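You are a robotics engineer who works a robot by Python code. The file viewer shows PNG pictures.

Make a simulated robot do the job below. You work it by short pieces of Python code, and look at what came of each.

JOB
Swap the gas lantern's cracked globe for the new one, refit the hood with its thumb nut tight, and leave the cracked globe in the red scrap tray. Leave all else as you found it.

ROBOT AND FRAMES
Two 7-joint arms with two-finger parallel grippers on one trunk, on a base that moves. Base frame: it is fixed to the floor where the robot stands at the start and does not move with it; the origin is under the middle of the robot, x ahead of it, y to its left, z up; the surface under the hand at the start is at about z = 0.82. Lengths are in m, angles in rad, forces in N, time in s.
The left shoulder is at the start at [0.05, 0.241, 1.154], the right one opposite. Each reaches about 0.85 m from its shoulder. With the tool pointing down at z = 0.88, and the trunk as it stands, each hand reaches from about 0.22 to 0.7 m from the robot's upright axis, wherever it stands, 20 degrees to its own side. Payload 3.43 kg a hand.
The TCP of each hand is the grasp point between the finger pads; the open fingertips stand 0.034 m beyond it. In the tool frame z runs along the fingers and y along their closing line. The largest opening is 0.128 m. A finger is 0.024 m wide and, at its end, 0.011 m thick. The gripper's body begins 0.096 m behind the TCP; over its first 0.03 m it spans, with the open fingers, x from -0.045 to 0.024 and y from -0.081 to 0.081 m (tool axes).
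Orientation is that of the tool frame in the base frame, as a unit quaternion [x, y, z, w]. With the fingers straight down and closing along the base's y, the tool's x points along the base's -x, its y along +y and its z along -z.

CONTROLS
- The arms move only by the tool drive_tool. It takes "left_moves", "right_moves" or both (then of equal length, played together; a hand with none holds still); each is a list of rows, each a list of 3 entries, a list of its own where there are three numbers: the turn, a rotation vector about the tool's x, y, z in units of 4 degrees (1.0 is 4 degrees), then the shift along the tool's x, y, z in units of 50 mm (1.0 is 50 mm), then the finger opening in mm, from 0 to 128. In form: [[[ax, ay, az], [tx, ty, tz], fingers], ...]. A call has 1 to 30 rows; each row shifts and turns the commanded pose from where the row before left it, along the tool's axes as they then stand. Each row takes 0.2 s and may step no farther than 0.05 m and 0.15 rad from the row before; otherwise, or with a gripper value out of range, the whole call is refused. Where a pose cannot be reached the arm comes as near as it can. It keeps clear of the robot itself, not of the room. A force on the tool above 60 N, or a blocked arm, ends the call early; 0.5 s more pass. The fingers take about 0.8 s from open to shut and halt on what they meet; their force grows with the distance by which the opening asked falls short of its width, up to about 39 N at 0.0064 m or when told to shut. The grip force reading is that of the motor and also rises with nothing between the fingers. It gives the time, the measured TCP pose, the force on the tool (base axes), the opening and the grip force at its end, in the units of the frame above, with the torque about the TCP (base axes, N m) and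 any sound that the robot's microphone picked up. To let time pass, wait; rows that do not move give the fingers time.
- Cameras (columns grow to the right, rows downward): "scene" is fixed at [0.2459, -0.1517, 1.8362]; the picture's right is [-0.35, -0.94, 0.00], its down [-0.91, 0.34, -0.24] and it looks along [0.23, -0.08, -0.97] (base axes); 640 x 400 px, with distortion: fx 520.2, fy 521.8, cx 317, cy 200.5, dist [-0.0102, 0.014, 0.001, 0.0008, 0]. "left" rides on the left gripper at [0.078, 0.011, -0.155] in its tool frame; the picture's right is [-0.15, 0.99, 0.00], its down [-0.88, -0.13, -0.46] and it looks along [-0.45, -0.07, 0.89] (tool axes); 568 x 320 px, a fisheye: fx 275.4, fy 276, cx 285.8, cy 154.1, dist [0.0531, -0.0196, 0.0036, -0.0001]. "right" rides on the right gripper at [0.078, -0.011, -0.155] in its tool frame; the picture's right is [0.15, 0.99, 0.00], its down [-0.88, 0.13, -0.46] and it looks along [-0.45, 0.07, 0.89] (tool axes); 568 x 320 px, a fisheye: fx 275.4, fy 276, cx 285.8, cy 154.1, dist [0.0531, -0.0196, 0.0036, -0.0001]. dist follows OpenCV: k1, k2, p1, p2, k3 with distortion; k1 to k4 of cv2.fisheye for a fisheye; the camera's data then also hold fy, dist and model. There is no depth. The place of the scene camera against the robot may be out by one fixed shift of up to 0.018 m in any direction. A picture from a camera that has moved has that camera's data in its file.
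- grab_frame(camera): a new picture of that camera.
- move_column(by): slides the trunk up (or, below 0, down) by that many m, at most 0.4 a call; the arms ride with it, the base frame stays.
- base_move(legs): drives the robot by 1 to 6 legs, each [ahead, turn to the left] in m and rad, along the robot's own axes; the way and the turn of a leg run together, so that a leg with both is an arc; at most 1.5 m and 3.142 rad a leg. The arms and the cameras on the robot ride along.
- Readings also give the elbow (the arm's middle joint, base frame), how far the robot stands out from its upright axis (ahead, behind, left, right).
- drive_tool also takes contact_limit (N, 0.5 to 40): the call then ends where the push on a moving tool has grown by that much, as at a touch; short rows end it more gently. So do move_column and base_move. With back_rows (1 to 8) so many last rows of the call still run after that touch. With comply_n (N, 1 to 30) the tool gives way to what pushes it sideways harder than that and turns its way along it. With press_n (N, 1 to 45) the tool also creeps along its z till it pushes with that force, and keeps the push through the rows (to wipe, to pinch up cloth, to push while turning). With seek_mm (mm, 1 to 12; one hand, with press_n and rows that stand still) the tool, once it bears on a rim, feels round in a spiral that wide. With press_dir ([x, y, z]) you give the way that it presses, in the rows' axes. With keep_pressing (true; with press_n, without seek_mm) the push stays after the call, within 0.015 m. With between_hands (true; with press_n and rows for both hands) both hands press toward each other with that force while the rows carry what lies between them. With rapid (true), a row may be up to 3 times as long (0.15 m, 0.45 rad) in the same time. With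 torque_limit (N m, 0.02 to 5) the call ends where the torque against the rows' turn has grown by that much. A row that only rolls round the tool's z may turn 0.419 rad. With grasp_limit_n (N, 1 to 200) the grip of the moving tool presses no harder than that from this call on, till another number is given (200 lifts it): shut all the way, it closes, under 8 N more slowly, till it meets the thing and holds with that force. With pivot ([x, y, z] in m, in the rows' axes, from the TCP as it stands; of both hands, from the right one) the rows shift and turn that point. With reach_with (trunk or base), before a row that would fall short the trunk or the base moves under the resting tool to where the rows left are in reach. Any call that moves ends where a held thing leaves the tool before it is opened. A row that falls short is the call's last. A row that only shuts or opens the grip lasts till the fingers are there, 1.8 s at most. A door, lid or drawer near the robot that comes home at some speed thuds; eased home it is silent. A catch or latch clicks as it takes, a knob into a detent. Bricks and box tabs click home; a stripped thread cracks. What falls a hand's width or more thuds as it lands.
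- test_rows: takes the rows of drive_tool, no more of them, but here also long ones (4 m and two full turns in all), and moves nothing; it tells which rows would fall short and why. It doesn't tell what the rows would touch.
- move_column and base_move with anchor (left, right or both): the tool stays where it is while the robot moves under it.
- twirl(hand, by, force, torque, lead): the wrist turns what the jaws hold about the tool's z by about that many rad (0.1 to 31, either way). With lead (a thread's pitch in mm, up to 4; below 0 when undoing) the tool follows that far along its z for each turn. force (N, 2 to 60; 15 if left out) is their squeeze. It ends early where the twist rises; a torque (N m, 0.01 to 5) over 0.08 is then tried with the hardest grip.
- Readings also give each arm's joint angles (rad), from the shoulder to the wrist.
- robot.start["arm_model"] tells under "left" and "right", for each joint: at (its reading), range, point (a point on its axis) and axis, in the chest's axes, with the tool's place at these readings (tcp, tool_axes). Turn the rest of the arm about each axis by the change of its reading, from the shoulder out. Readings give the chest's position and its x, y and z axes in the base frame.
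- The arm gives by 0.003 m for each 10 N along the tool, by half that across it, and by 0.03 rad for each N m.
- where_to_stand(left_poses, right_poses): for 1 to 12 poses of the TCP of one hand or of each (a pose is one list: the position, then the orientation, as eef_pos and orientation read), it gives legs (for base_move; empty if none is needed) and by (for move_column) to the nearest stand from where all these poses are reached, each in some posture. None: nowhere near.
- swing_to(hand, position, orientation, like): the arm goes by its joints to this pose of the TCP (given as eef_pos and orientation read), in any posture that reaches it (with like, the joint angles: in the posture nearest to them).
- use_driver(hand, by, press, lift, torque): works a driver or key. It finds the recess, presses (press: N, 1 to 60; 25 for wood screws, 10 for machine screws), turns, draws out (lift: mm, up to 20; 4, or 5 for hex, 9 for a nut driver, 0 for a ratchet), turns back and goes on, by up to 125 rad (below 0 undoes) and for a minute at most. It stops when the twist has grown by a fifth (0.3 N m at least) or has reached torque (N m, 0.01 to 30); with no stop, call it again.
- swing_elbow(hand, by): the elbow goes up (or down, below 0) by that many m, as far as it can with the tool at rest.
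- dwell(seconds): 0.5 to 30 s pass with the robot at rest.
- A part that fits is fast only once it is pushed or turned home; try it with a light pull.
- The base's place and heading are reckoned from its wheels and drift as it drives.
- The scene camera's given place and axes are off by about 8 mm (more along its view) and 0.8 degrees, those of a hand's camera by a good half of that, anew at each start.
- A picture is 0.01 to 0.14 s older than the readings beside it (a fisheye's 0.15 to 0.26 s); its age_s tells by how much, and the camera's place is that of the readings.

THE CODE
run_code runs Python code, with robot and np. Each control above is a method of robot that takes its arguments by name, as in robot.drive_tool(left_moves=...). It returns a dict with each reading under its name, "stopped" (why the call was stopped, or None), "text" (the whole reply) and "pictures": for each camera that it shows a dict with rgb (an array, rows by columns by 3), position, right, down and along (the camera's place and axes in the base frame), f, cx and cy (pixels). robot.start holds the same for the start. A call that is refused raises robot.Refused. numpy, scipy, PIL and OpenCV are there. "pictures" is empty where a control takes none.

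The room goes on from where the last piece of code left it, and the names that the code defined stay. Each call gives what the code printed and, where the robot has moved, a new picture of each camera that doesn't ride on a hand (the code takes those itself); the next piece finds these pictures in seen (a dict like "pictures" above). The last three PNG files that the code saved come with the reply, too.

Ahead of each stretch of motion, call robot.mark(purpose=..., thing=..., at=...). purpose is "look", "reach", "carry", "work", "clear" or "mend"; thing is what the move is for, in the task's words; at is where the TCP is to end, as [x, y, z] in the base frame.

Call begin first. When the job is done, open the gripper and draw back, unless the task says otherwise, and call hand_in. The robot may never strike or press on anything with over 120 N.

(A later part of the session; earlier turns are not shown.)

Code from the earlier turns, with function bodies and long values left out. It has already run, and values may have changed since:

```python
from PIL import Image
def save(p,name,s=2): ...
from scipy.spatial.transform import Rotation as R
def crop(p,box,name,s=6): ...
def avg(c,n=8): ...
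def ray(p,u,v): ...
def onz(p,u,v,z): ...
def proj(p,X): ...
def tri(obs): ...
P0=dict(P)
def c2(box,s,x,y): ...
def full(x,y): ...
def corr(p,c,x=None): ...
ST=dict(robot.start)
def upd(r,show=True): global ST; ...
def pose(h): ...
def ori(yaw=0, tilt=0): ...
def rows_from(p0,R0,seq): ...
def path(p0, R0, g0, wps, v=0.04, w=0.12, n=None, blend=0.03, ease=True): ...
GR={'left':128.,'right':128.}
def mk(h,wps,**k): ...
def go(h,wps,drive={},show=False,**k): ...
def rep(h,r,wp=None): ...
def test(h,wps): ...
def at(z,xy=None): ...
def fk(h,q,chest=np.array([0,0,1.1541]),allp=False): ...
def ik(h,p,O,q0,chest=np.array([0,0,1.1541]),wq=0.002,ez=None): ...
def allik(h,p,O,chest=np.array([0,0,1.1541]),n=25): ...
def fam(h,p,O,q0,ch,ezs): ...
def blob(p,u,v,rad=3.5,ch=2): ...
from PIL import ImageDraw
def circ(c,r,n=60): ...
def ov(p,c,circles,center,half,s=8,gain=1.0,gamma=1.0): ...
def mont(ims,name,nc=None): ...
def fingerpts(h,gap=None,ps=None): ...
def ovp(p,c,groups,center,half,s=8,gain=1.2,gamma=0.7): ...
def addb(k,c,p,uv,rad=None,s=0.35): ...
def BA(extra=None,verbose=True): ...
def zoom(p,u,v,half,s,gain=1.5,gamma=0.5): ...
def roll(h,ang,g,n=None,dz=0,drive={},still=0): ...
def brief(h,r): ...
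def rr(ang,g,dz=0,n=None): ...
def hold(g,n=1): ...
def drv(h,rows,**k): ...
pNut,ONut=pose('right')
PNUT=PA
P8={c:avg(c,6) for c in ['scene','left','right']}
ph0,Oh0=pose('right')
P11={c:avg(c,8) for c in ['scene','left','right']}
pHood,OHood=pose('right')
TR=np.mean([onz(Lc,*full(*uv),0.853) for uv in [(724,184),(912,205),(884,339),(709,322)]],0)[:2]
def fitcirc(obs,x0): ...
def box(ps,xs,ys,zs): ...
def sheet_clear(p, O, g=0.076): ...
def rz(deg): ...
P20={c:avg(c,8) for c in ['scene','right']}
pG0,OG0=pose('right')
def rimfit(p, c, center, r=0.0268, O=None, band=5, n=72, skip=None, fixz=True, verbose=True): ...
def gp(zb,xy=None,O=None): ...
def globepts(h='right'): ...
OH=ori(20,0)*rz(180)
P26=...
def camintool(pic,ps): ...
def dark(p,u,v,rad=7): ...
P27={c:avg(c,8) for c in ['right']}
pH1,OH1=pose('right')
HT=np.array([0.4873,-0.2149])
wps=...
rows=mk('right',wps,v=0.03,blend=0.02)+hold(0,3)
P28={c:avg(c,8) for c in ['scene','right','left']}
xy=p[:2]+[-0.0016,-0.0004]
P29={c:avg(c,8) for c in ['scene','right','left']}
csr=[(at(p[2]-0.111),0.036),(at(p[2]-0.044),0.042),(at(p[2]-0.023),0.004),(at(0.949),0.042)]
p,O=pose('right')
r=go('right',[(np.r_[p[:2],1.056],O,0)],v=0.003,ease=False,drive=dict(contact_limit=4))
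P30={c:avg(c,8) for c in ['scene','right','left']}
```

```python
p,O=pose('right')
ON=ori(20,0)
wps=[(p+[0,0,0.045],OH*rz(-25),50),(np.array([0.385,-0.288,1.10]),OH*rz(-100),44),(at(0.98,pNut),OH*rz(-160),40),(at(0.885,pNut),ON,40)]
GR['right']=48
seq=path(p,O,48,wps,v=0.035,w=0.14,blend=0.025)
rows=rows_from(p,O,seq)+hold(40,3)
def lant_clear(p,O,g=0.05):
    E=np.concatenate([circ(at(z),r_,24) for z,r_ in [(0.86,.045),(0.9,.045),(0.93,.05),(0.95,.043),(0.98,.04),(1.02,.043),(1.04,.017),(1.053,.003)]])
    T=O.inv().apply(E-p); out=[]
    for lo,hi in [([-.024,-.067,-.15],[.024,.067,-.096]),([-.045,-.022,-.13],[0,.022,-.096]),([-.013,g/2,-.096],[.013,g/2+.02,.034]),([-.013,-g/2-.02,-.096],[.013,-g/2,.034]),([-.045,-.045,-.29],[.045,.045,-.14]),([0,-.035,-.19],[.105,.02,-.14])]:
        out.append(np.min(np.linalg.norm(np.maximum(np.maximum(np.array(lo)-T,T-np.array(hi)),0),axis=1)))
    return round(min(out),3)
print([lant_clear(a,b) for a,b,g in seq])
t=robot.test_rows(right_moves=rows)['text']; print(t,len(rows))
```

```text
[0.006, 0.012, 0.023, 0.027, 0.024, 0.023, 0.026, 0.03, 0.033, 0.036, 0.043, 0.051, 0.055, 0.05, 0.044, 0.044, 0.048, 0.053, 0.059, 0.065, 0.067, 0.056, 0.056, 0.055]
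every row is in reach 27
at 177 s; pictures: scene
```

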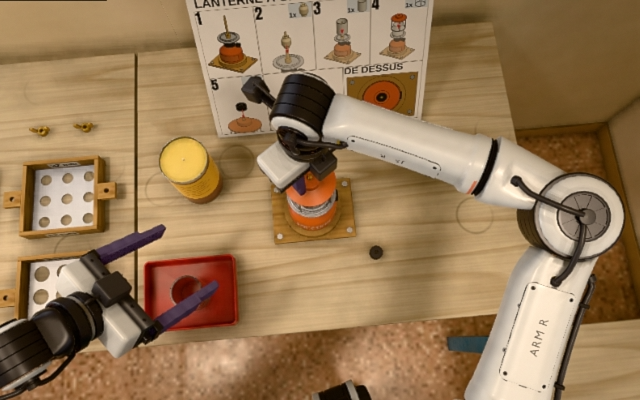

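```python
robot.mark(purpose='clear',thing='hood',at=list(wps[0][0]))
r=drv('right',hold(48))
robot.mark(purpose='reach',thing='thumb nut',at=list(pNut))
r=upd(robot.drive_tool(right_moves=rows),False); GR['right']=40; rep('right',r,wps[-1])
P31={c:avg(c,8) for c in ['scene','right','left']}
def tool_uv(pt):
    # pixel of a tool-frame point in the right camera, from the mean of many mount readings
    return proj(corr(NOM,'right'),np.array(pt,float))[0]
cams=[camintool(a,b) for a,b in [(P26['right'],(np.array([0.4197,-0.4055,0.9615]),R.from_rotvec(np.radians([-0.11,-0.02,0.39]))*OH)),(P8['right'],(ph0,Oh0)),(P11['right'],(pHood,OHood)),(P20['right'],(pG0,OG0)),(P31['right'],pose('right')),(PNUT,(pNut,ONut)),(P27['right'],(pH1,OH1))]]
NOM=dict(P31['right']); NOM['position']=np.array([0.078,-0.011,-0.155]); NOM['along']=np.mean([c[1] for c in cams],0); NOM['right']=np.mean([c[2] for c in cams],0); NOM['down']=np.cross(NOM['along'],NOM['right'])
print(np.mean([c[0] for c in cams],0),tool_uv([0,0,0.025]),tool_uv([0,0,0.055]))
print('held nut hole',dark(PNUT,286.7,143,6))
p,O=pose('right'); u,v=tool_uv([0,0,p[2]-0.830])
im=zoom(P31['right'],u,v,40,10,1.5,0.5); d=ImageDraw.Draw(im); d.ellipse([397,397,403,403],fill='lime')
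mont([im,ovp(P31['left'],'left',[],at(1.0),44,9,1.1,0.9)],'a.png'); print(u,v)
```

```text
t 177.8 None [ 0.4853 -0.2133  1.0627] yaw 0.354 F [0.44, 0.02, -0.13] T [0.0, 0.02, -0.01] gap 0.0478 grip 0.1 j7 0.522 []
right t 183.3 stop None pos [ 0.3663 -0.3027  0.8838] F [0.4, -0.7, -0.2] T [-0.01, -0.03, 0.01] gap 0.0409 grip 0.1 
   q [1.56, 1.203, -1.862, 2.119, -1.733, 1.321, -2.548] elbow [0.1762, -0.522, 1.2006] chest [0.0004, -0.0009, 1.2057] ('err mm', array([ 0.7, -0.6, -1.2]), 'deg', array([-0.04,  0.23, -0.3 ]))
   > right joints allow a turn about the tool's z of: [5.585, -0.349]
[ 0.0779 -0.0113 -0.156 ] [287.1529 143.7171] [286.9289 128.1613]
held nut hole (286.53456221198155, 144.92165898617512)
286.93689312175457 128.70997838589147
at 183 s; pictures: scene, a.png
```

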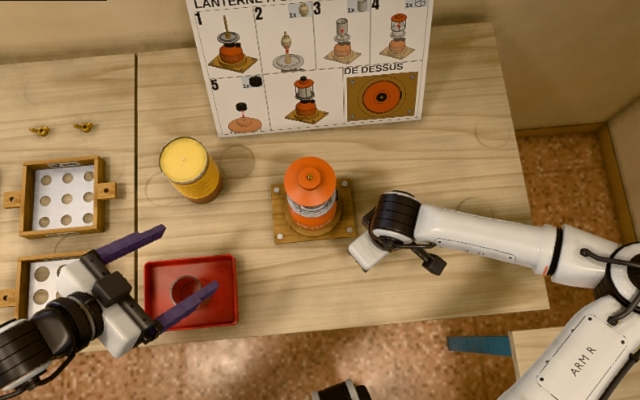

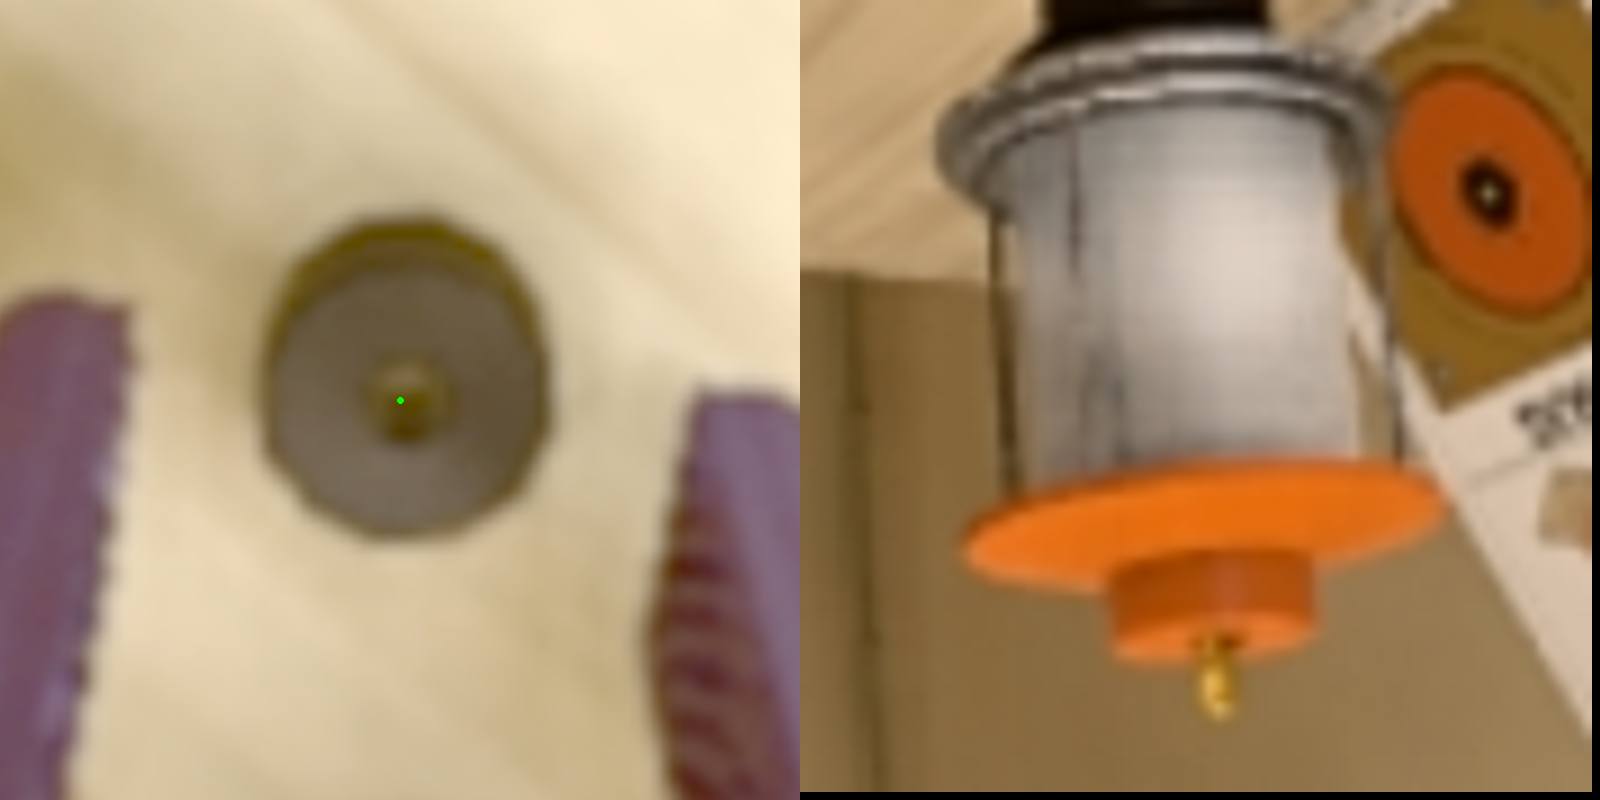

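```python
p,O=pose('right')
tgt=np.array([p[0]-0.0001,p[1]+0.0003,0.8555])
r=drv('right',mk('right',[(tgt,ON,34)],v=0.015)+hold(0)+hold(0,3),grasp_limit_n=200)
P32={c:avg(c,8) for c in ['right']}
pN1,ON1=pose('right')
mont([zoom(P32['right'],286.7,142.5,36,11,1.5,0.5),zoom(PNUT,286.7,142.5,36,11,1.5,0.5)],'a.png')
```

```text
t 185.8 None [ 0.3655 -0.301   0.8569] yaw -2.79 F [-0.09, -0.1, 0.31] T [0.01, 0.03, -0.02] gap 0.0233 grip 39.5 j7 -2.548 []
at 186 s; pictures: scene, a.png
```

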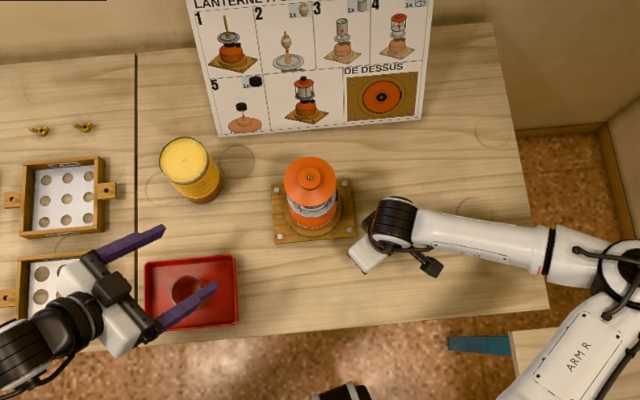

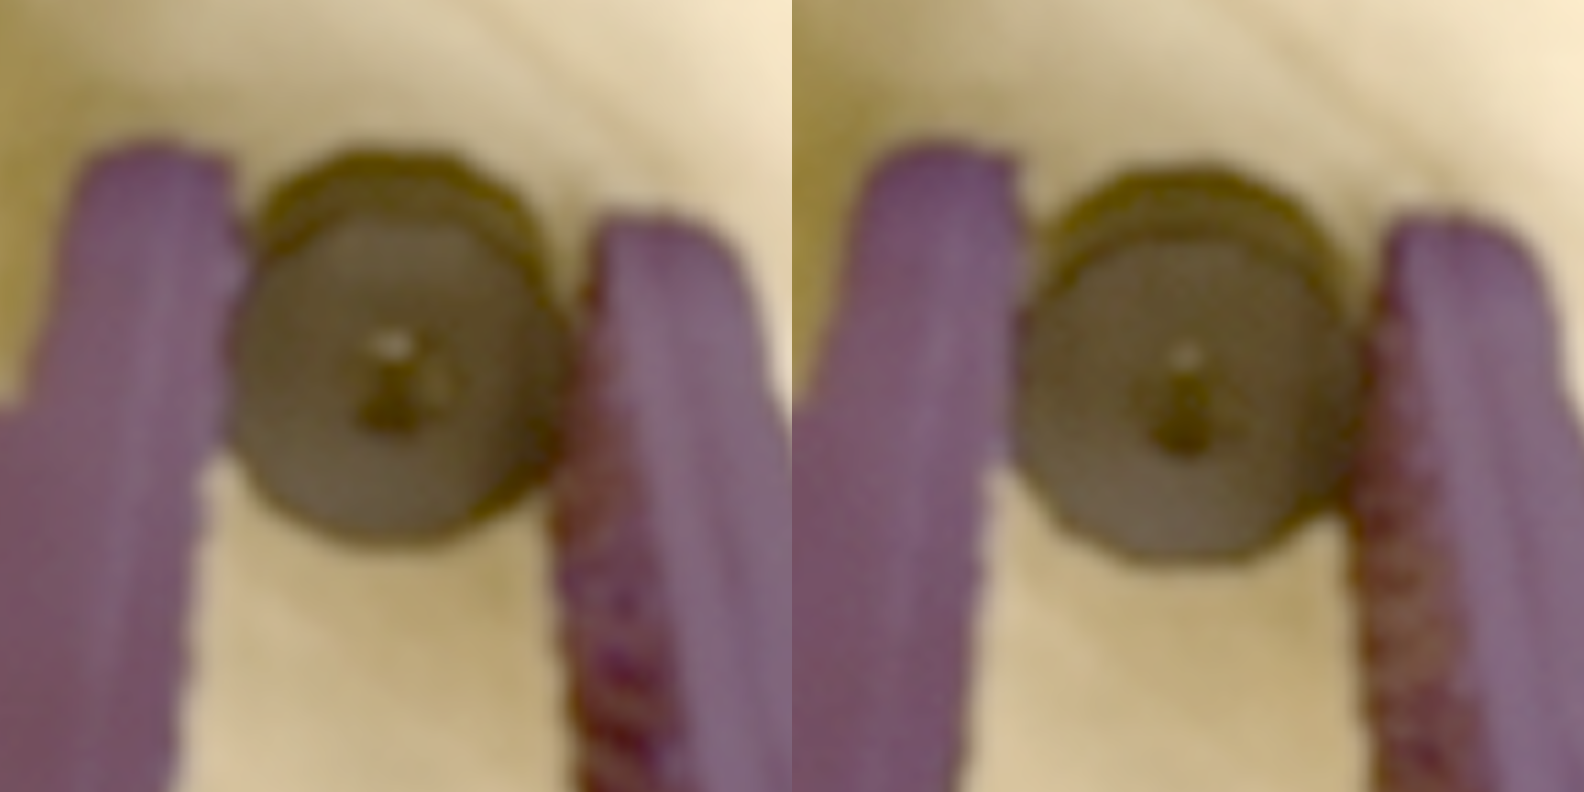

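```python
ONL=ori(30,0); NT=np.array([0.4866,-0.2151])
wps=[(at(1.0,pN1),ori(22),0),(np.array([0.385,-0.288,1.115]),ori(25),0),(at(1.12,NT),ONL,0),(at(1.099,NT),ONL,0)]
seq=path(pN1,ON1,0,wps,v=0.035,blend=0.02); print([lant_clear(a,b,0.0) for a,b,g in seq])
robot.mark(purpose='carry',thing='thumb nut',at=list(at(1.084,NT)))
r=upd(robot.drive_tool(right_moves=rows_from(pN1,ON1,seq)+hold(0,3)),False); rep('right',r,wps[-1])
P33={c:avg(c,10) for c in ['scene','right','left']}
p,O=pose('right')
mont([zoom(P33['right'],286.7,132.5,55,8,1.3,0.6),ovp(P33['left'],'left',[],at(1.045),27,16,1.2,0.7)],'a.png')
csr=[(at(p[2]-0.027),0.012),(at(p[2]-0.027),0.003),(at(1.019),0.042)]
mont([ov(P33['scene'],'scene',csr,at(1.05),32,13,1.3,0.6)],'b.png')
```

```text
[0.055, 0.057, 0.06, 0.078, 0.086, 0.08, 0.077, 0.083, 0.072, 0.052, 0.033, 0.024, 0.012]
right t 189.1 stop None pos [ 0.4886 -0.2143  1.0995] F [0.4, -0.6, -0.6] T [-0.02, 0.04, 0.01] gap 0.0233 grip 38.4 
   q [1.874, 0.712, -1.592, 1.581, -1.339, 1.751, -2.777] elbow [0.2867, -0.4294, 1.2748] chest [-0.0005, 0.0001, 1.204] ('err mm', array([2. , 0.8, 0.5]), 'deg', array([-0.25,  0.05, -0.09]))
   > right joints allow a turn about the tool's z of: [6.109, -0.175]
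at 189 s; pictures: scene, a.png, b.png
```

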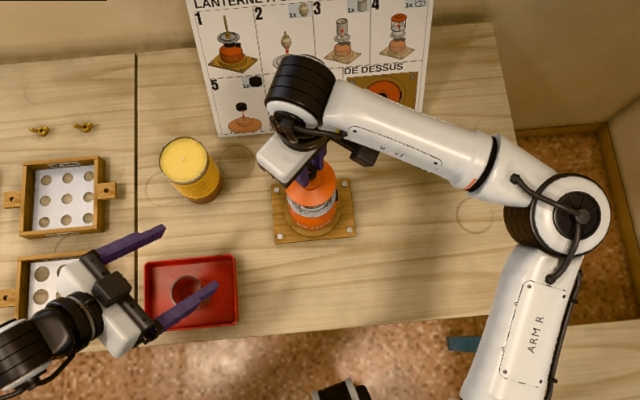

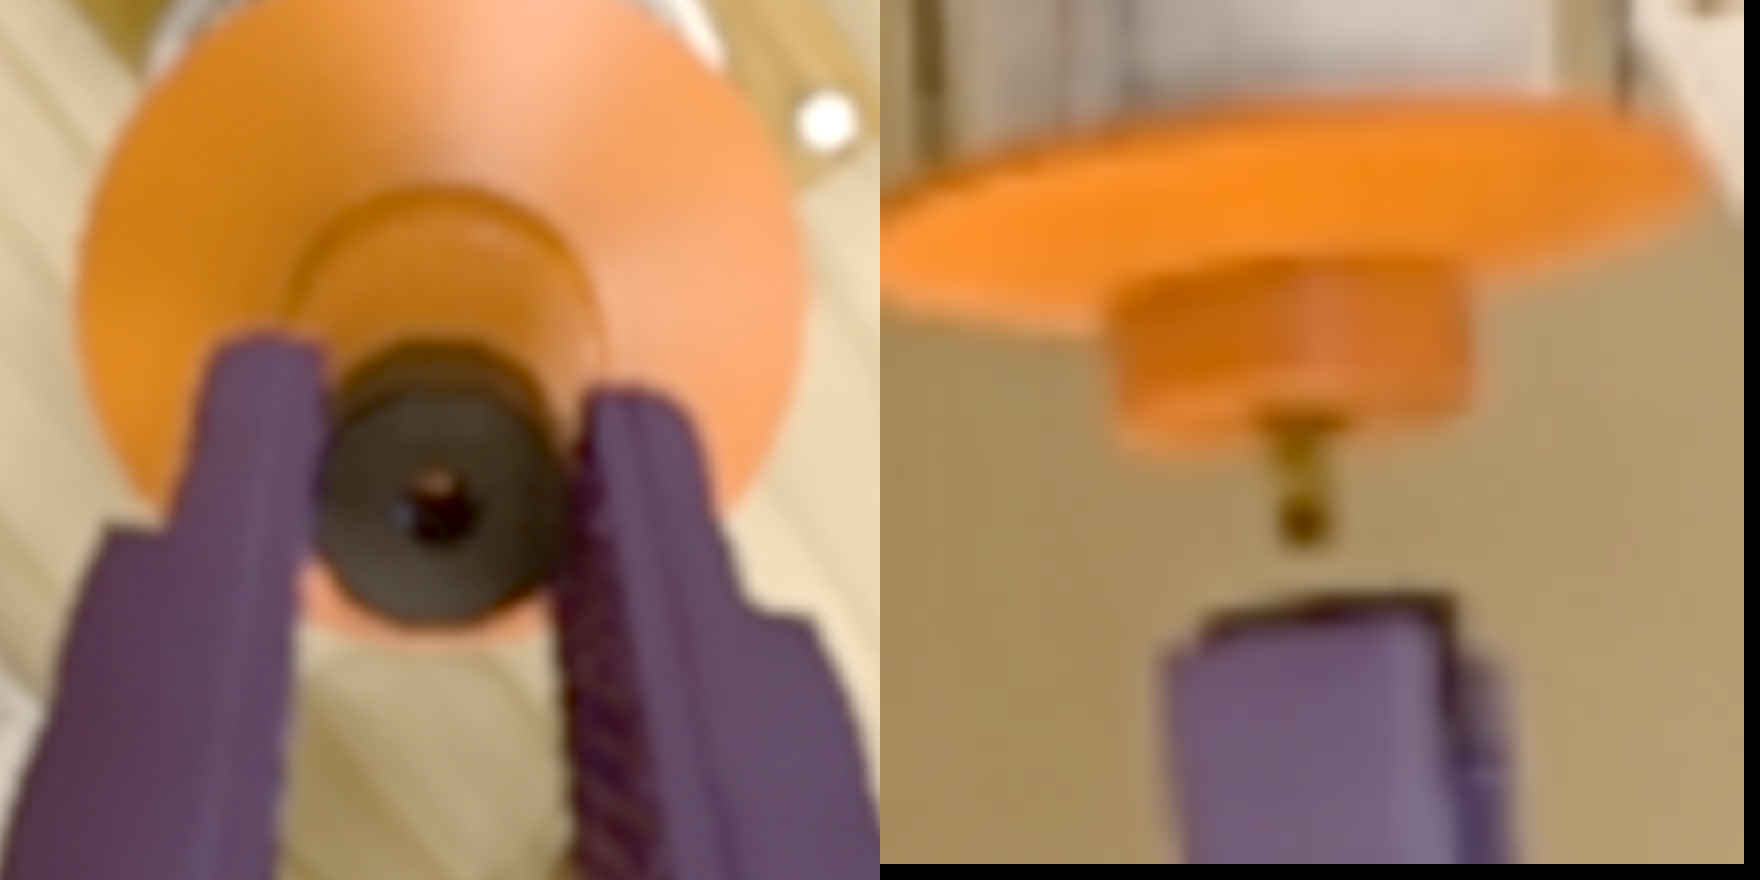

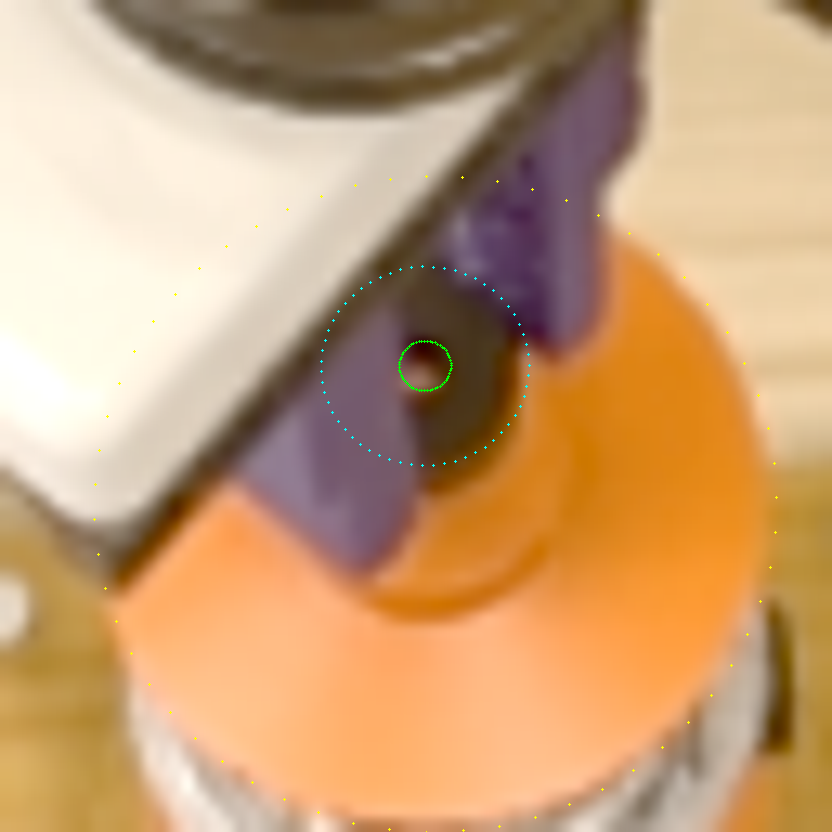

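```python
p,O=pose('right')
xy=p[:2]+[-0.0014,-0.0005]
r=go('right',[(at(p[2]-0.002,xy),ONL,0),(at(1.078,xy),ONL,0)],v=0.002,blend=0.0005,ease=False,drive=dict(contact_limit=3))
P34={c:avg(c,10) for c in ['right','left']}
mont([zoom(P34['right'],286.6,142.5,45,9),ovp(P34['left'],'left',[],at(1.045),25,16,1.2,0.7)],'a.png')
```

```text
right t 191.4 stop stopped in row 9 (right hand): the force on the tool changed by as much as was asked; the commanded pose now lies on the row's line, as far along as the tool got pos [ 0.4863 -0.2156  1.0841] F [1.1, 2.2, 0.1] T [0.02, -0.01, 0.02] gap 0.0233 grip 39.0 
   q [1.847, 0.735, -1.593, 1.611, -1.358, 1.717, -2.779] elbow [0.2826, -0.4337, 1.2719] chest [-0.0004, 0.0005, 1.204] ('err mm', array([-0.9, -0.8,  6.1]), 'deg', array([ 0.39, -0.13,  0.13]))
   > right joints allow a turn about the tool's z of: [6.109, -0.175]
   > stopped in row 9 (right hand): the force on the tool changed by as much as was asked; the commanded pose now lies on the row's line, as far along as the tool got
at 191 s; pictures: scene, a.png
```

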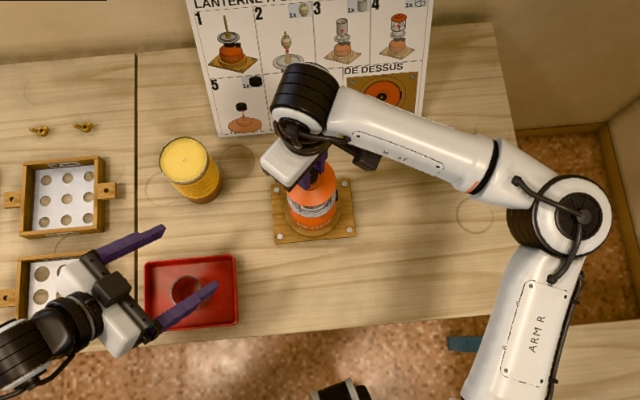

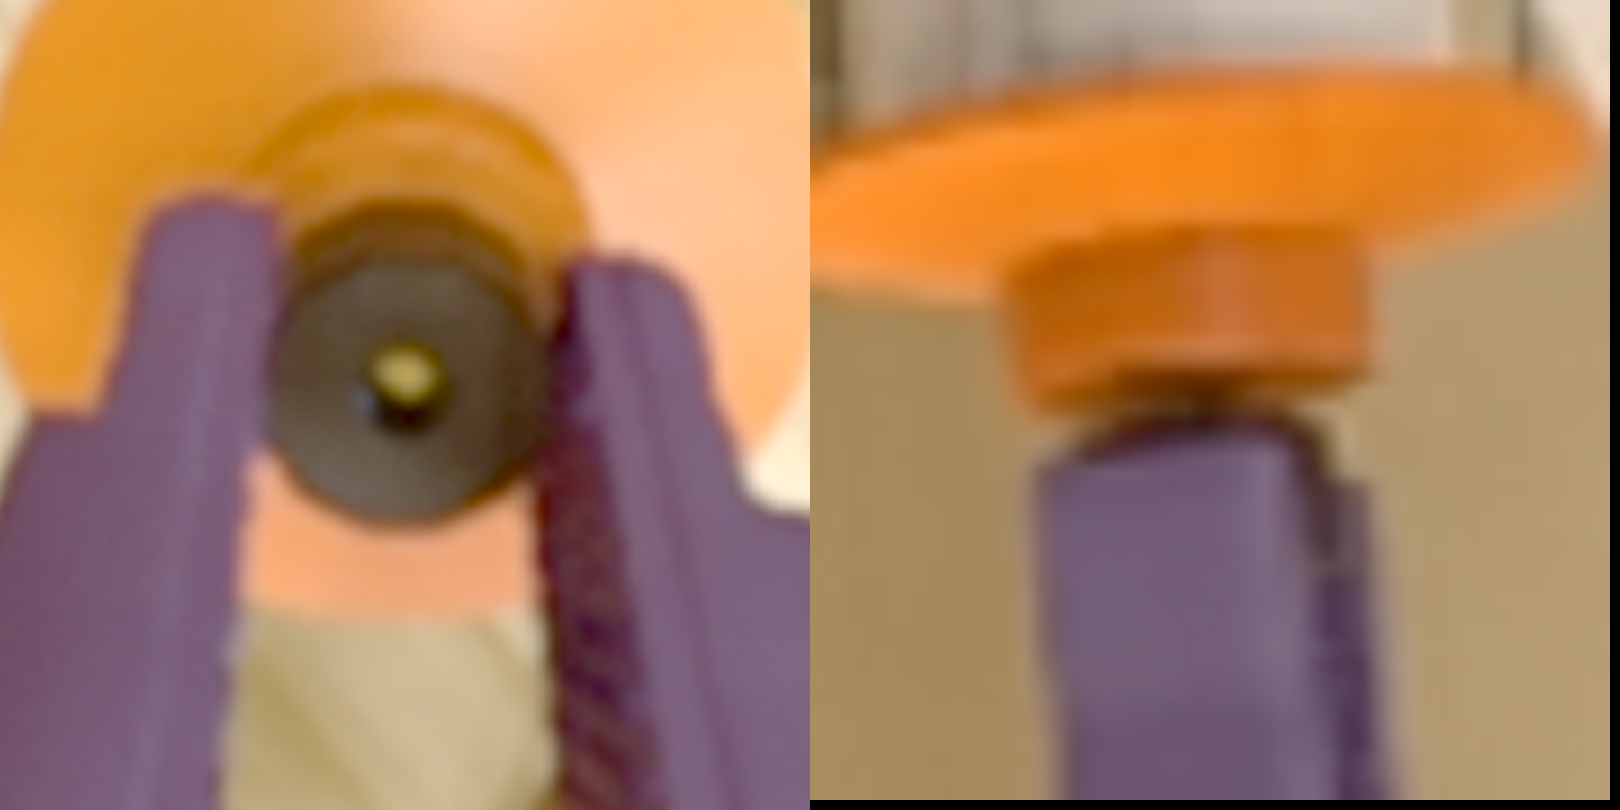

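```python
robot.mark(purpose='work',thing='thumb nut',at=list(at(1.078,NT)))
rows=[[[0,0,float(0.2/np.radians(4))],[0,0,0.0008/0.05],0]]+rr(5.35,0,0.0012)+hold(0,2)
r=drv('right',rows,torque_limit=0.25)
P35={c:avg(c,6) for c in ['right','left']}
mont([zoom(P35['right'],286.6,142.5,45,9),ovp(P35['left'],'left',[],at(1.045),25,16,1.2,0.7)],'a.png')
```

```text
t 194.9 None [ 0.4859 -0.2149  1.0827] yaw -1.887 F [3.25, 4.61, 2.18] T [-0.01, 0.14, -0.02] gap 0.0233 grip 39.2 j7 2.698 []
at 195 s; pictures: scene, a.png
```

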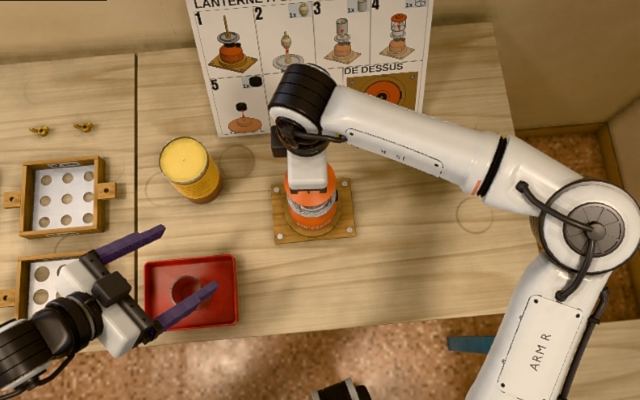

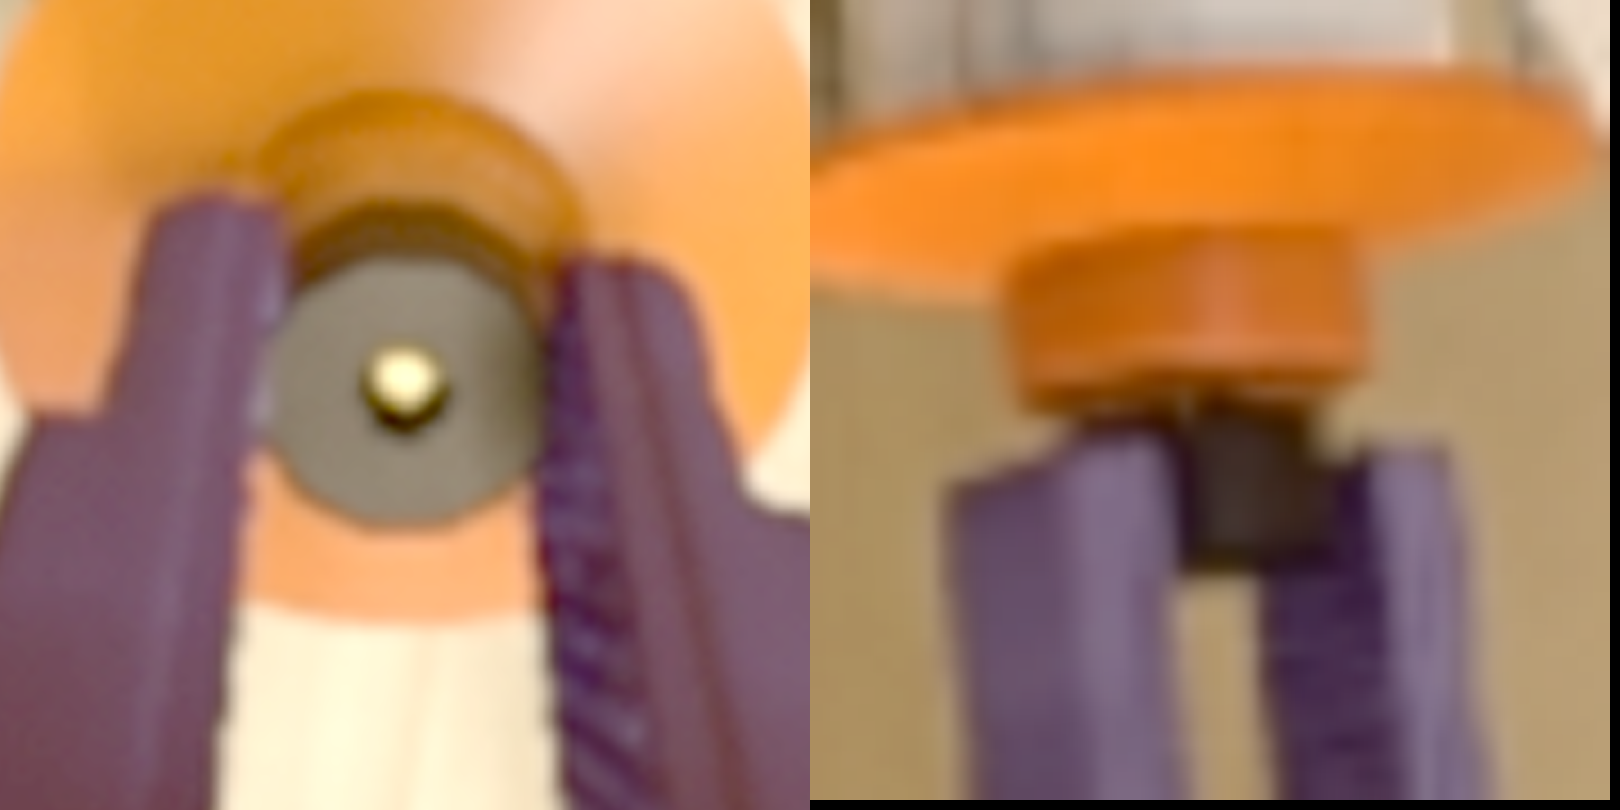

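```python
def windback(ang,shift):
    p,O=pose('right'); n=int(np.ceil(abs(ang)/0.41)); rows=[]
    # shift (base axes) goes into a first, small-turn row; the rest only roll
    rows.append([[0,0,float(-0.1/np.radians(4))],list(map(float,O.inv().apply(shift)/0.05)),33])
    return hold(33)+rows+rr(ang+0.1,33)+hold(0)
tot=5.55; sh=np.array([0.0005,0.0007,-0.0004])
for i in range(4):
    r=drv('right',windback(-(ST['right_joint angles'][6]+2.8),sh))
    j0=ST['right_joint angles'][6]
    r=drv('right',rr(5.55,0,0.0009)+hold(0,2),torque_limit=0.22)
    tot+=ST['right_joint angles'][6]-j0
    F=np.array(r.get('right_mean force',r['right_contact_force'])); sh=np.clip(np.array([F[0]*0.00008,F[1]*0.00008,F[2]*0.0001]),-0.0005,0.0005)
    if r['stopped'] or abs(r['right_wrist_torque'][2])>0.1: break
print(tot)
P36={c:avg(c,6) for c in ['right','left']}
mont([zoom(P36['right'],286.6,142.5,45,9),ovp(P36['left'],'left',[],at(1.045),25,16,1.2,0.7)],'a.png')
```

```text
t 200.1 None [ 0.487  -0.2154  1.082 ] yaw -2.665 F [-1.0, 2.2, -0.4] T [0.06, 0.01, 0.02] gap 0.0233 grip 39.3 j7 -2.73 []
t 203.4 None [ 0.4865 -0.2149  1.0815] yaw -1.938 F [-2.32, 1.29, 2.39] T [0.01, 0.01, 0.0] gap 0.0233 grip 39.1 j7 2.751 []
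t 208.0 None [ 0.4875 -0.2151  1.0804] yaw -2.663 F [-1.5, 1.5, -1.1] T [0.03, 0.03, 0.0] gap 0.0234 grip 39.2 j7 -2.723 []
t 211.3 None [ 0.4857 -0.2169  1.0795] yaw -1.933 F [-2.38, 1.38, 0.51] T [0.0, -0.02, 0.03] gap 0.0233 grip 38.7 j7 2.752 []
t 216.1 None [ 0.4862 -0.2159  1.0794] yaw -2.659 F [-0.3, 2.6, 0.0] T [0.07, 0.06, -0.04] gap 0.0234 grip 39.4 j7 -2.728 []
t 219.4 None [ 0.4861 -0.2149  1.0789] yaw -1.938 F [-0.16, 0.5, 2.96] T [0.04, -0.01, 0.01] gap 0.0233 grip 39.1 j7 2.759 []
t 224.8 None [ 0.4866 -0.2146  1.078 ] yaw -2.649 F [-1.2, 2.2, 2.9] T [0.07, 0.11, -0.05] gap 0.0234 grip 39.0 j7 -2.74 []
t 227.0 stopped in row 9 (right hand): the torque grew by the amount asked; the commanded pose is now the measured one [ 0.4865 -0.2154  1.0781] yaw 0.786 F [-0.4, 1.7, 0.1] T [-0.03, 0.01, -0.15] gap 0.0233 grip 39.0 j7 0.086 []
24.819000000000003
at 227 s; pictures: scene, a.png
```

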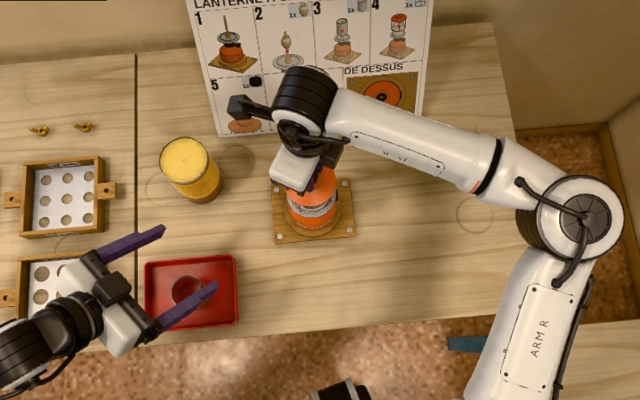

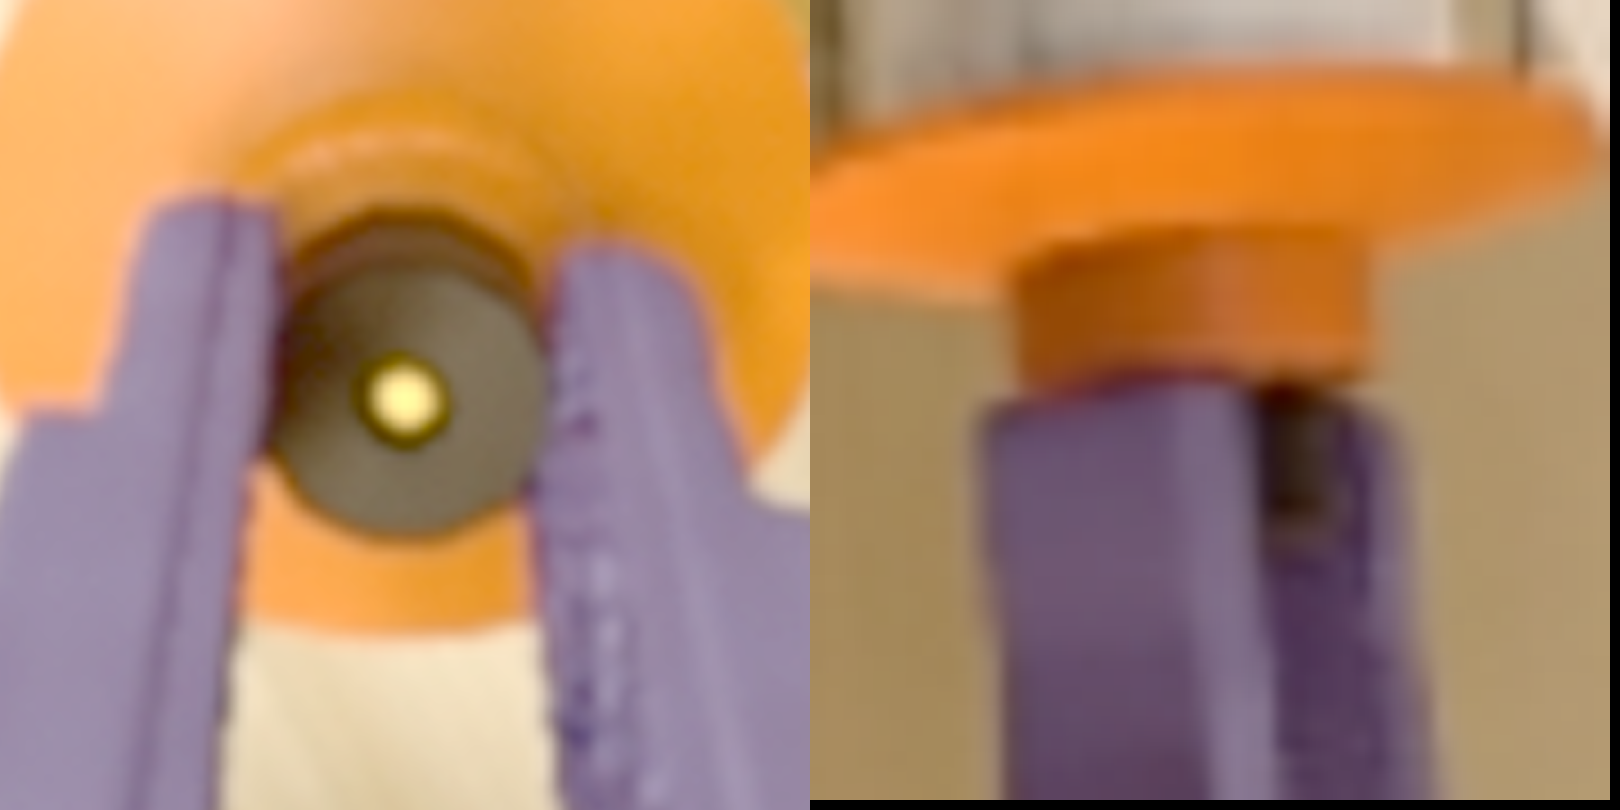

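```python
r=drv('right',rr(0.08,0,n=1)); T=r['right_wrist_torque'][2]
for i in range(6):
    if T>0.62 or r['stopped']: break
    step=float(np.clip((0.68-T)/0.9,0.04,0.25))
    r=drv('right',rr(step,0,n=2)); T=r['right_wrist_torque'][2]
P37={c:avg(c,6) for c in ['right','left']}
mont([zoom(P37['right'],286.6,142.5,45,9),ovp(P37['left'],'left',[],at(1.045),25,16,1.2,0.7)],'a.png'); print(r['text'][-300:])
```

```text
t 227.4 None [ 0.4865 -0.2153  1.0781] yaw 0.721 F [-2.8, 1.9, 0.2] T [-0.13, -0.1, 0.23] gap 0.0233 grip 39.0 j7 0.148 []
t 228.2 None [ 0.4864 -0.2151  1.0781] yaw 0.471 F [-2.0, 1.3, 1.9] T [-0.02, 0.02, 0.26] gap 0.0233 grip 39.4 j7 0.4 []
t 229.0 None [ 0.4863 -0.215   1.0781] yaw 0.222 F [-0.2, 2.8, 0.5] T [-0.01, 0.01, 0.28] gap 0.0233 grip 38.9 j7 0.646 []
t 229.7 None [ 0.4864 -0.2149  1.078 ] yaw -0.032 F [-2.1, 1.2, -0.7] T [0.05, -0.04, 0.37] gap 0.0233 grip 39.3 j7 0.897 []
t 230.4 None [ 0.4869 -0.2152  1.0775] yaw -0.283 F [-0.7, 3.2, 0.3] T [-0.02, -0.05, 0.39] gap 0.0233 grip 38.5 j7 1.138 []
t 231.1 None [ 0.487  -0.2151  1.0775] yaw -0.524 F [-1.2, 3.8, 0.9] T [-0.02, -0.04, 0.48] gap 0.0233 grip 38.9 j7 1.377 []
t 231.8 None [ 0.4869 -0.215   1.0775] yaw -0.752 F [0.8, 2.7, -0.3] T [-0.13, -0.01, 0.35] gap 0.0233 grip 39.0 j7 1.606 []
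low a turn about the tool's z of: [1.396, -4.538]
trunk travel left (down, up): [-0.376, 0.025]
robot x, y, heading: [0.0013, -0.0017, 0.002]
stands out: [0.573, 0.28, 0.524, 0.499]
chest position: [0.0006, 0.0009, 1.2031]
chest axes: [[1.0, 0.0, -0.0001], [0.0, 1.0, -0.0003], [0.0001, 0.0003, 1.0]]
at 232 s; pictures: scene, a.png
```

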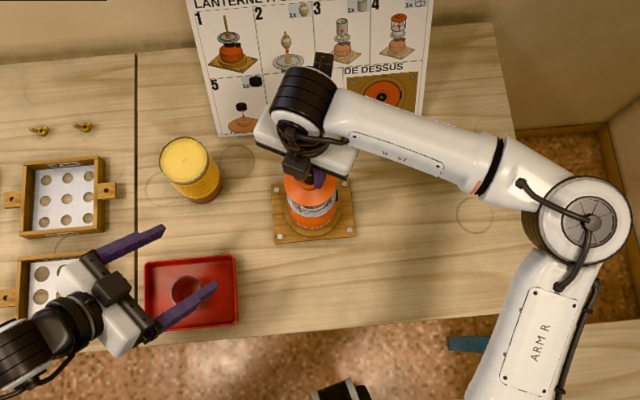

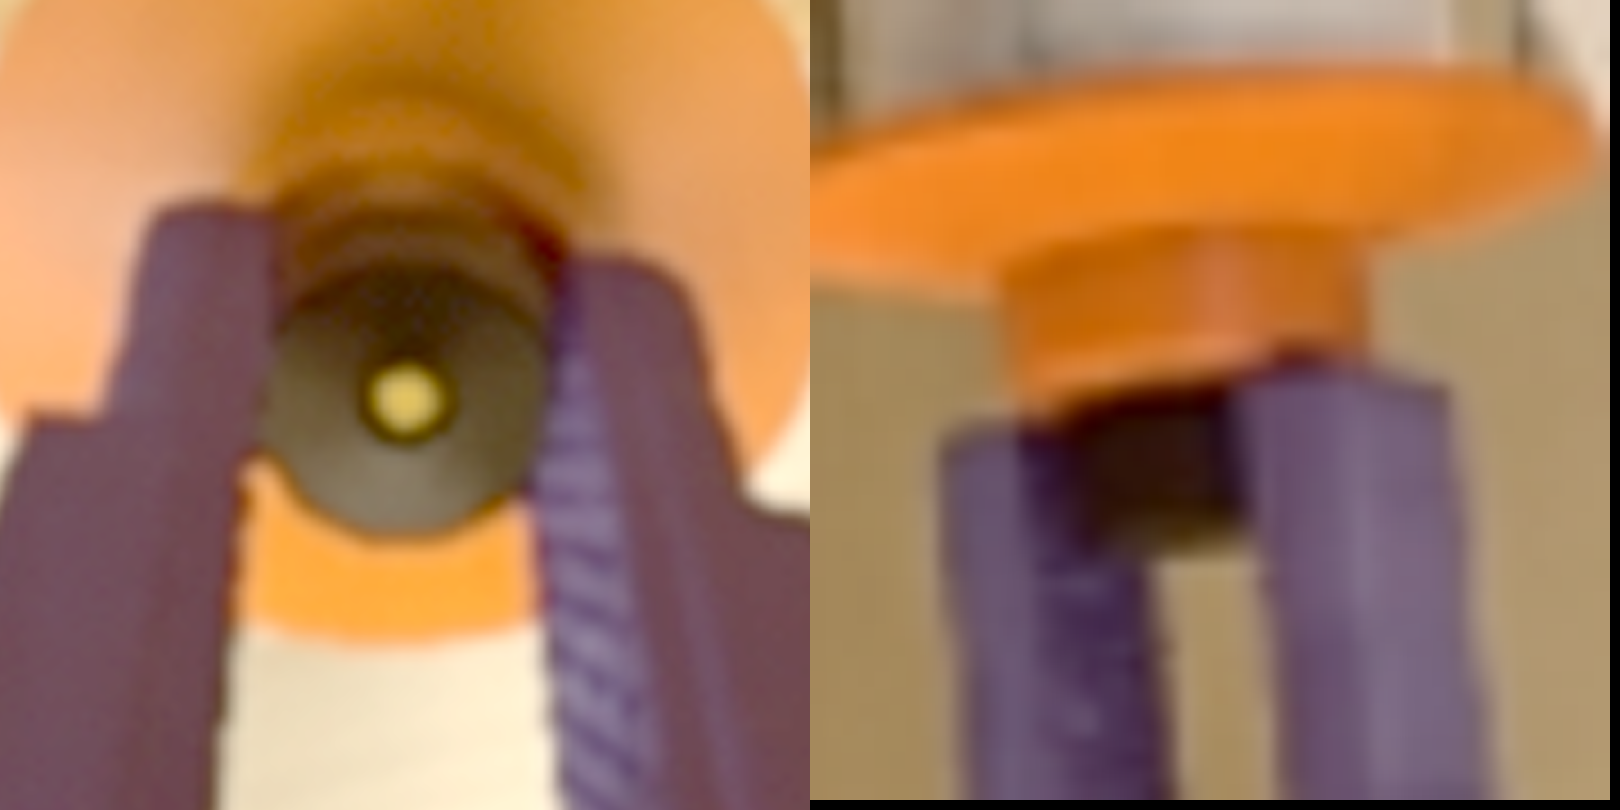

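```python
for i in range(4):
    r=drv('right',rr(0.012,0,n=2)); T=r['right_wrist_torque'][2]
    if T>0.62 or r['stopped']: break
print([l for l in r['text'].split('\n') if not l.startswith(('left','right','chest','trunk','robot','stands'))])
```

```text
t 232.3 None [ 0.4869 -0.215   1.0775] yaw -0.76 F [1.9, 2.9, 0.0] T [-0.05, 0.07, 0.42] gap 0.0233 grip 38.7 j7 1.613 []
t 233.0 None [ 0.4869 -0.215   1.0775] yaw -0.769 F [-2.2, 2.5, -0.1] T [0.07, -0.08, 0.48] gap 0.0233 grip 38.7 j7 1.621 []
t 233.8 None [ 0.4869 -0.215   1.0775] yaw -0.784 F [-1.2, 2.5, -0.4] T [0.11, -0.07, 0.48] gap 0.0233 grip 38.6 j7 1.635 []
t 234.6 None [ 0.4869 -0.215   1.0775] yaw -0.797 F [-2.7, 0.6, 0.0] T [-0.06, -0.02, 0.49] gap 0.0233 grip 39.0 j7 1.651 []
['t: 234.6']
at 235 s; pictures: scene
```

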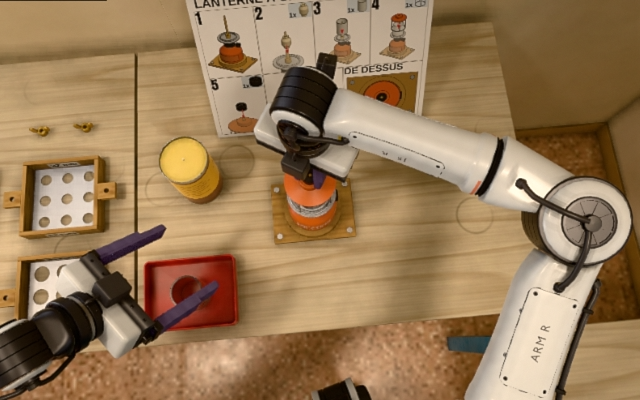

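```python
for step,n in [(0.45,6),(0.25,5),(0.15,4),(0.1,3)]:
    r=drv('right',rr(step-0.012,0,n=n)+rr(0.012,0,n=1),torque_limit=0.4); T=r['right_wrist_torque'][2]
    if T>0.61 or r['stopped']: break
print([l for l in r['text'].split('\n') if not l.startswith(('left','right','chest','trunk','robot','stands'))])
P38={c:avg(c,6) for c in ['right','left']}
mont([zoom(P38['right'],286.6,142.5,45,9),ovp(P38['left'],'left',[],at(1.0),45,9,1.1,0.9)],'a.png')
```

```text
t 236.2 None [ 0.4871 -0.2148  1.0774] yaw -1.24 F [-1.9, 3.1, -1.0] T [-0.05, -0.09, 0.58] gap 0.0234 grip 39.0 j7 2.086 []
t 237.7 None [ 0.4873 -0.2149  1.0774] yaw -1.494 F [0.9, 3.0, 0.3] T [-0.01, 0.04, 0.6] gap 0.0234 grip 39.1 j7 2.335 []
t 238.9 None [ 0.4873 -0.2149  1.0774] yaw -1.641 F [0.5, 3.1, 0.3] T [0.06, 0.08, 0.66] gap 0.0233 grip 39.2 j7 2.482 []
['t: 238.9']
at 239 s; pictures: scene, a.png
```

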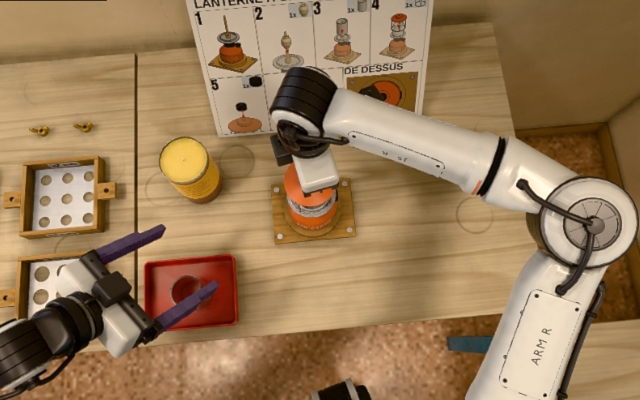

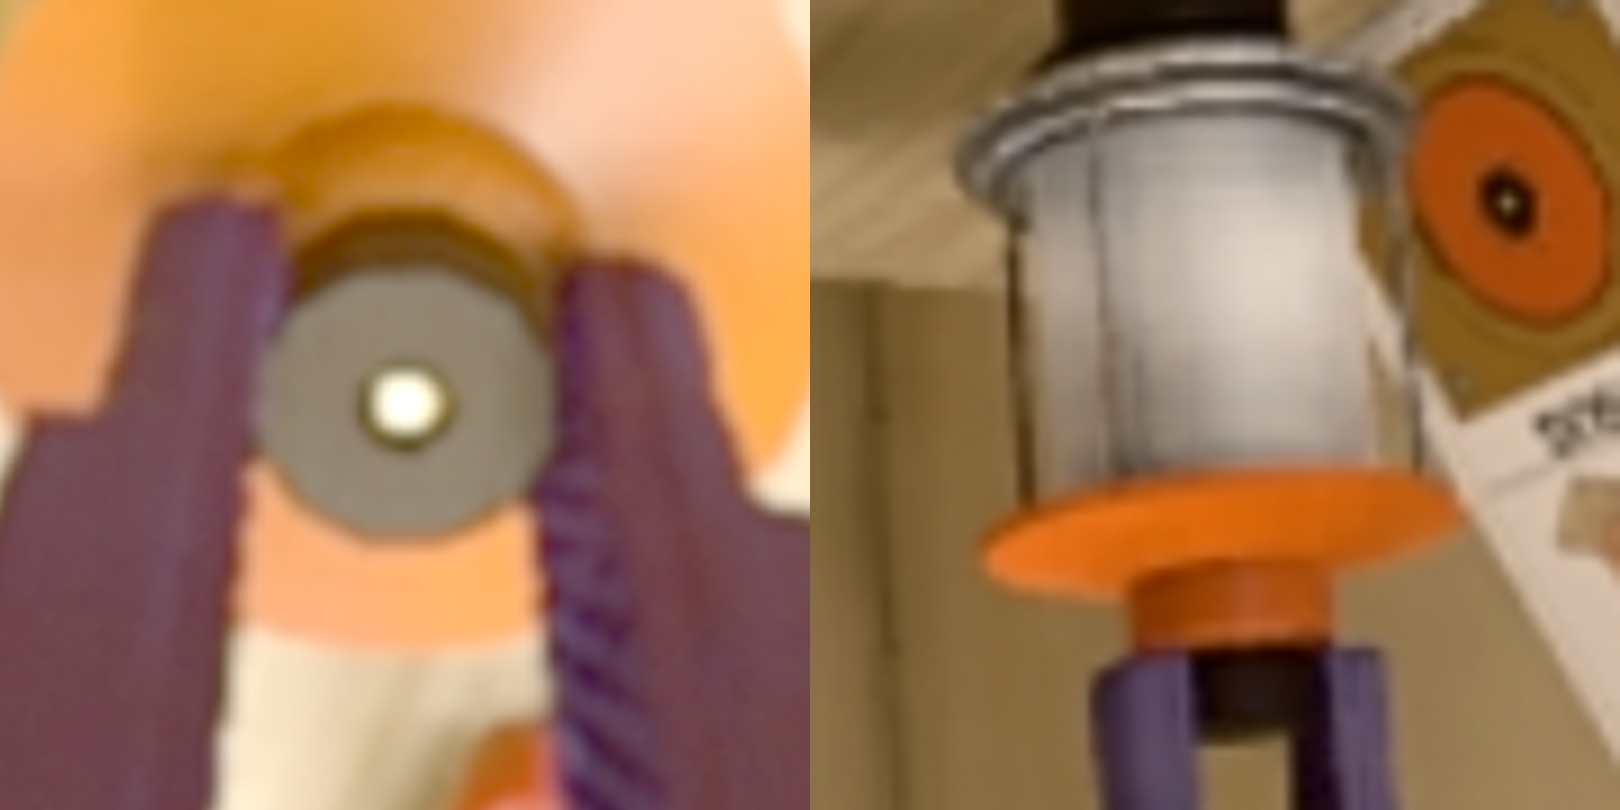

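```python
p,O=pose('right')
end=np.array([0.40,-0.37,1.18])
robot.mark(purpose='clear',thing='thumb nut',at=list(end))
GR['right']=42
rows=hold(42)+mk('right',[(p+[0,0,0.06],O,70),(end,O,110)],v=0.035,blend=0.025)+hold(110,2)
t=robot.test_rows(right_moves=rows)['text']; print(t)
r=drv('right',rows)
P39={c:avg(c,10) for c in ['scene','left','right']}
mont([ovp(P0['scene'],'scene',[],at(0.97),50,8,1.0,1.0),ovp(P39['scene'],'scene',[],at(0.97),50,8,1.0,1.0)],'a.png')
mont([ovp(P39['left'],'left',[],at(0.97),70,6,1.1,0.9),ovp(P39['scene'],'scene',[],at(0.85,TR),60,7,1.0,1.0)],'b.png')
mont([Image.fromarray(P0['scene']['rgb']),Image.fromarray(P39['scene']['rgb']),Image.fromarray(np.clip(np.abs(P0['scene']['rgb'].astype(int)-P39['scene']['rgb'])*3,0,255).astype(np.uint8))],'c.png',2)
```

```text
every row is in reach
t 241.8 None [ 0.3979 -0.3684  1.1819] yaw -1.66 F [-0.22, -0.19, 0.49] T [0.0, 0.01, -0.02] gap 0.1102 grip 0.0 j7 2.269 []
at 242 s; pictures: scene, a.png, b.png, c.png
```

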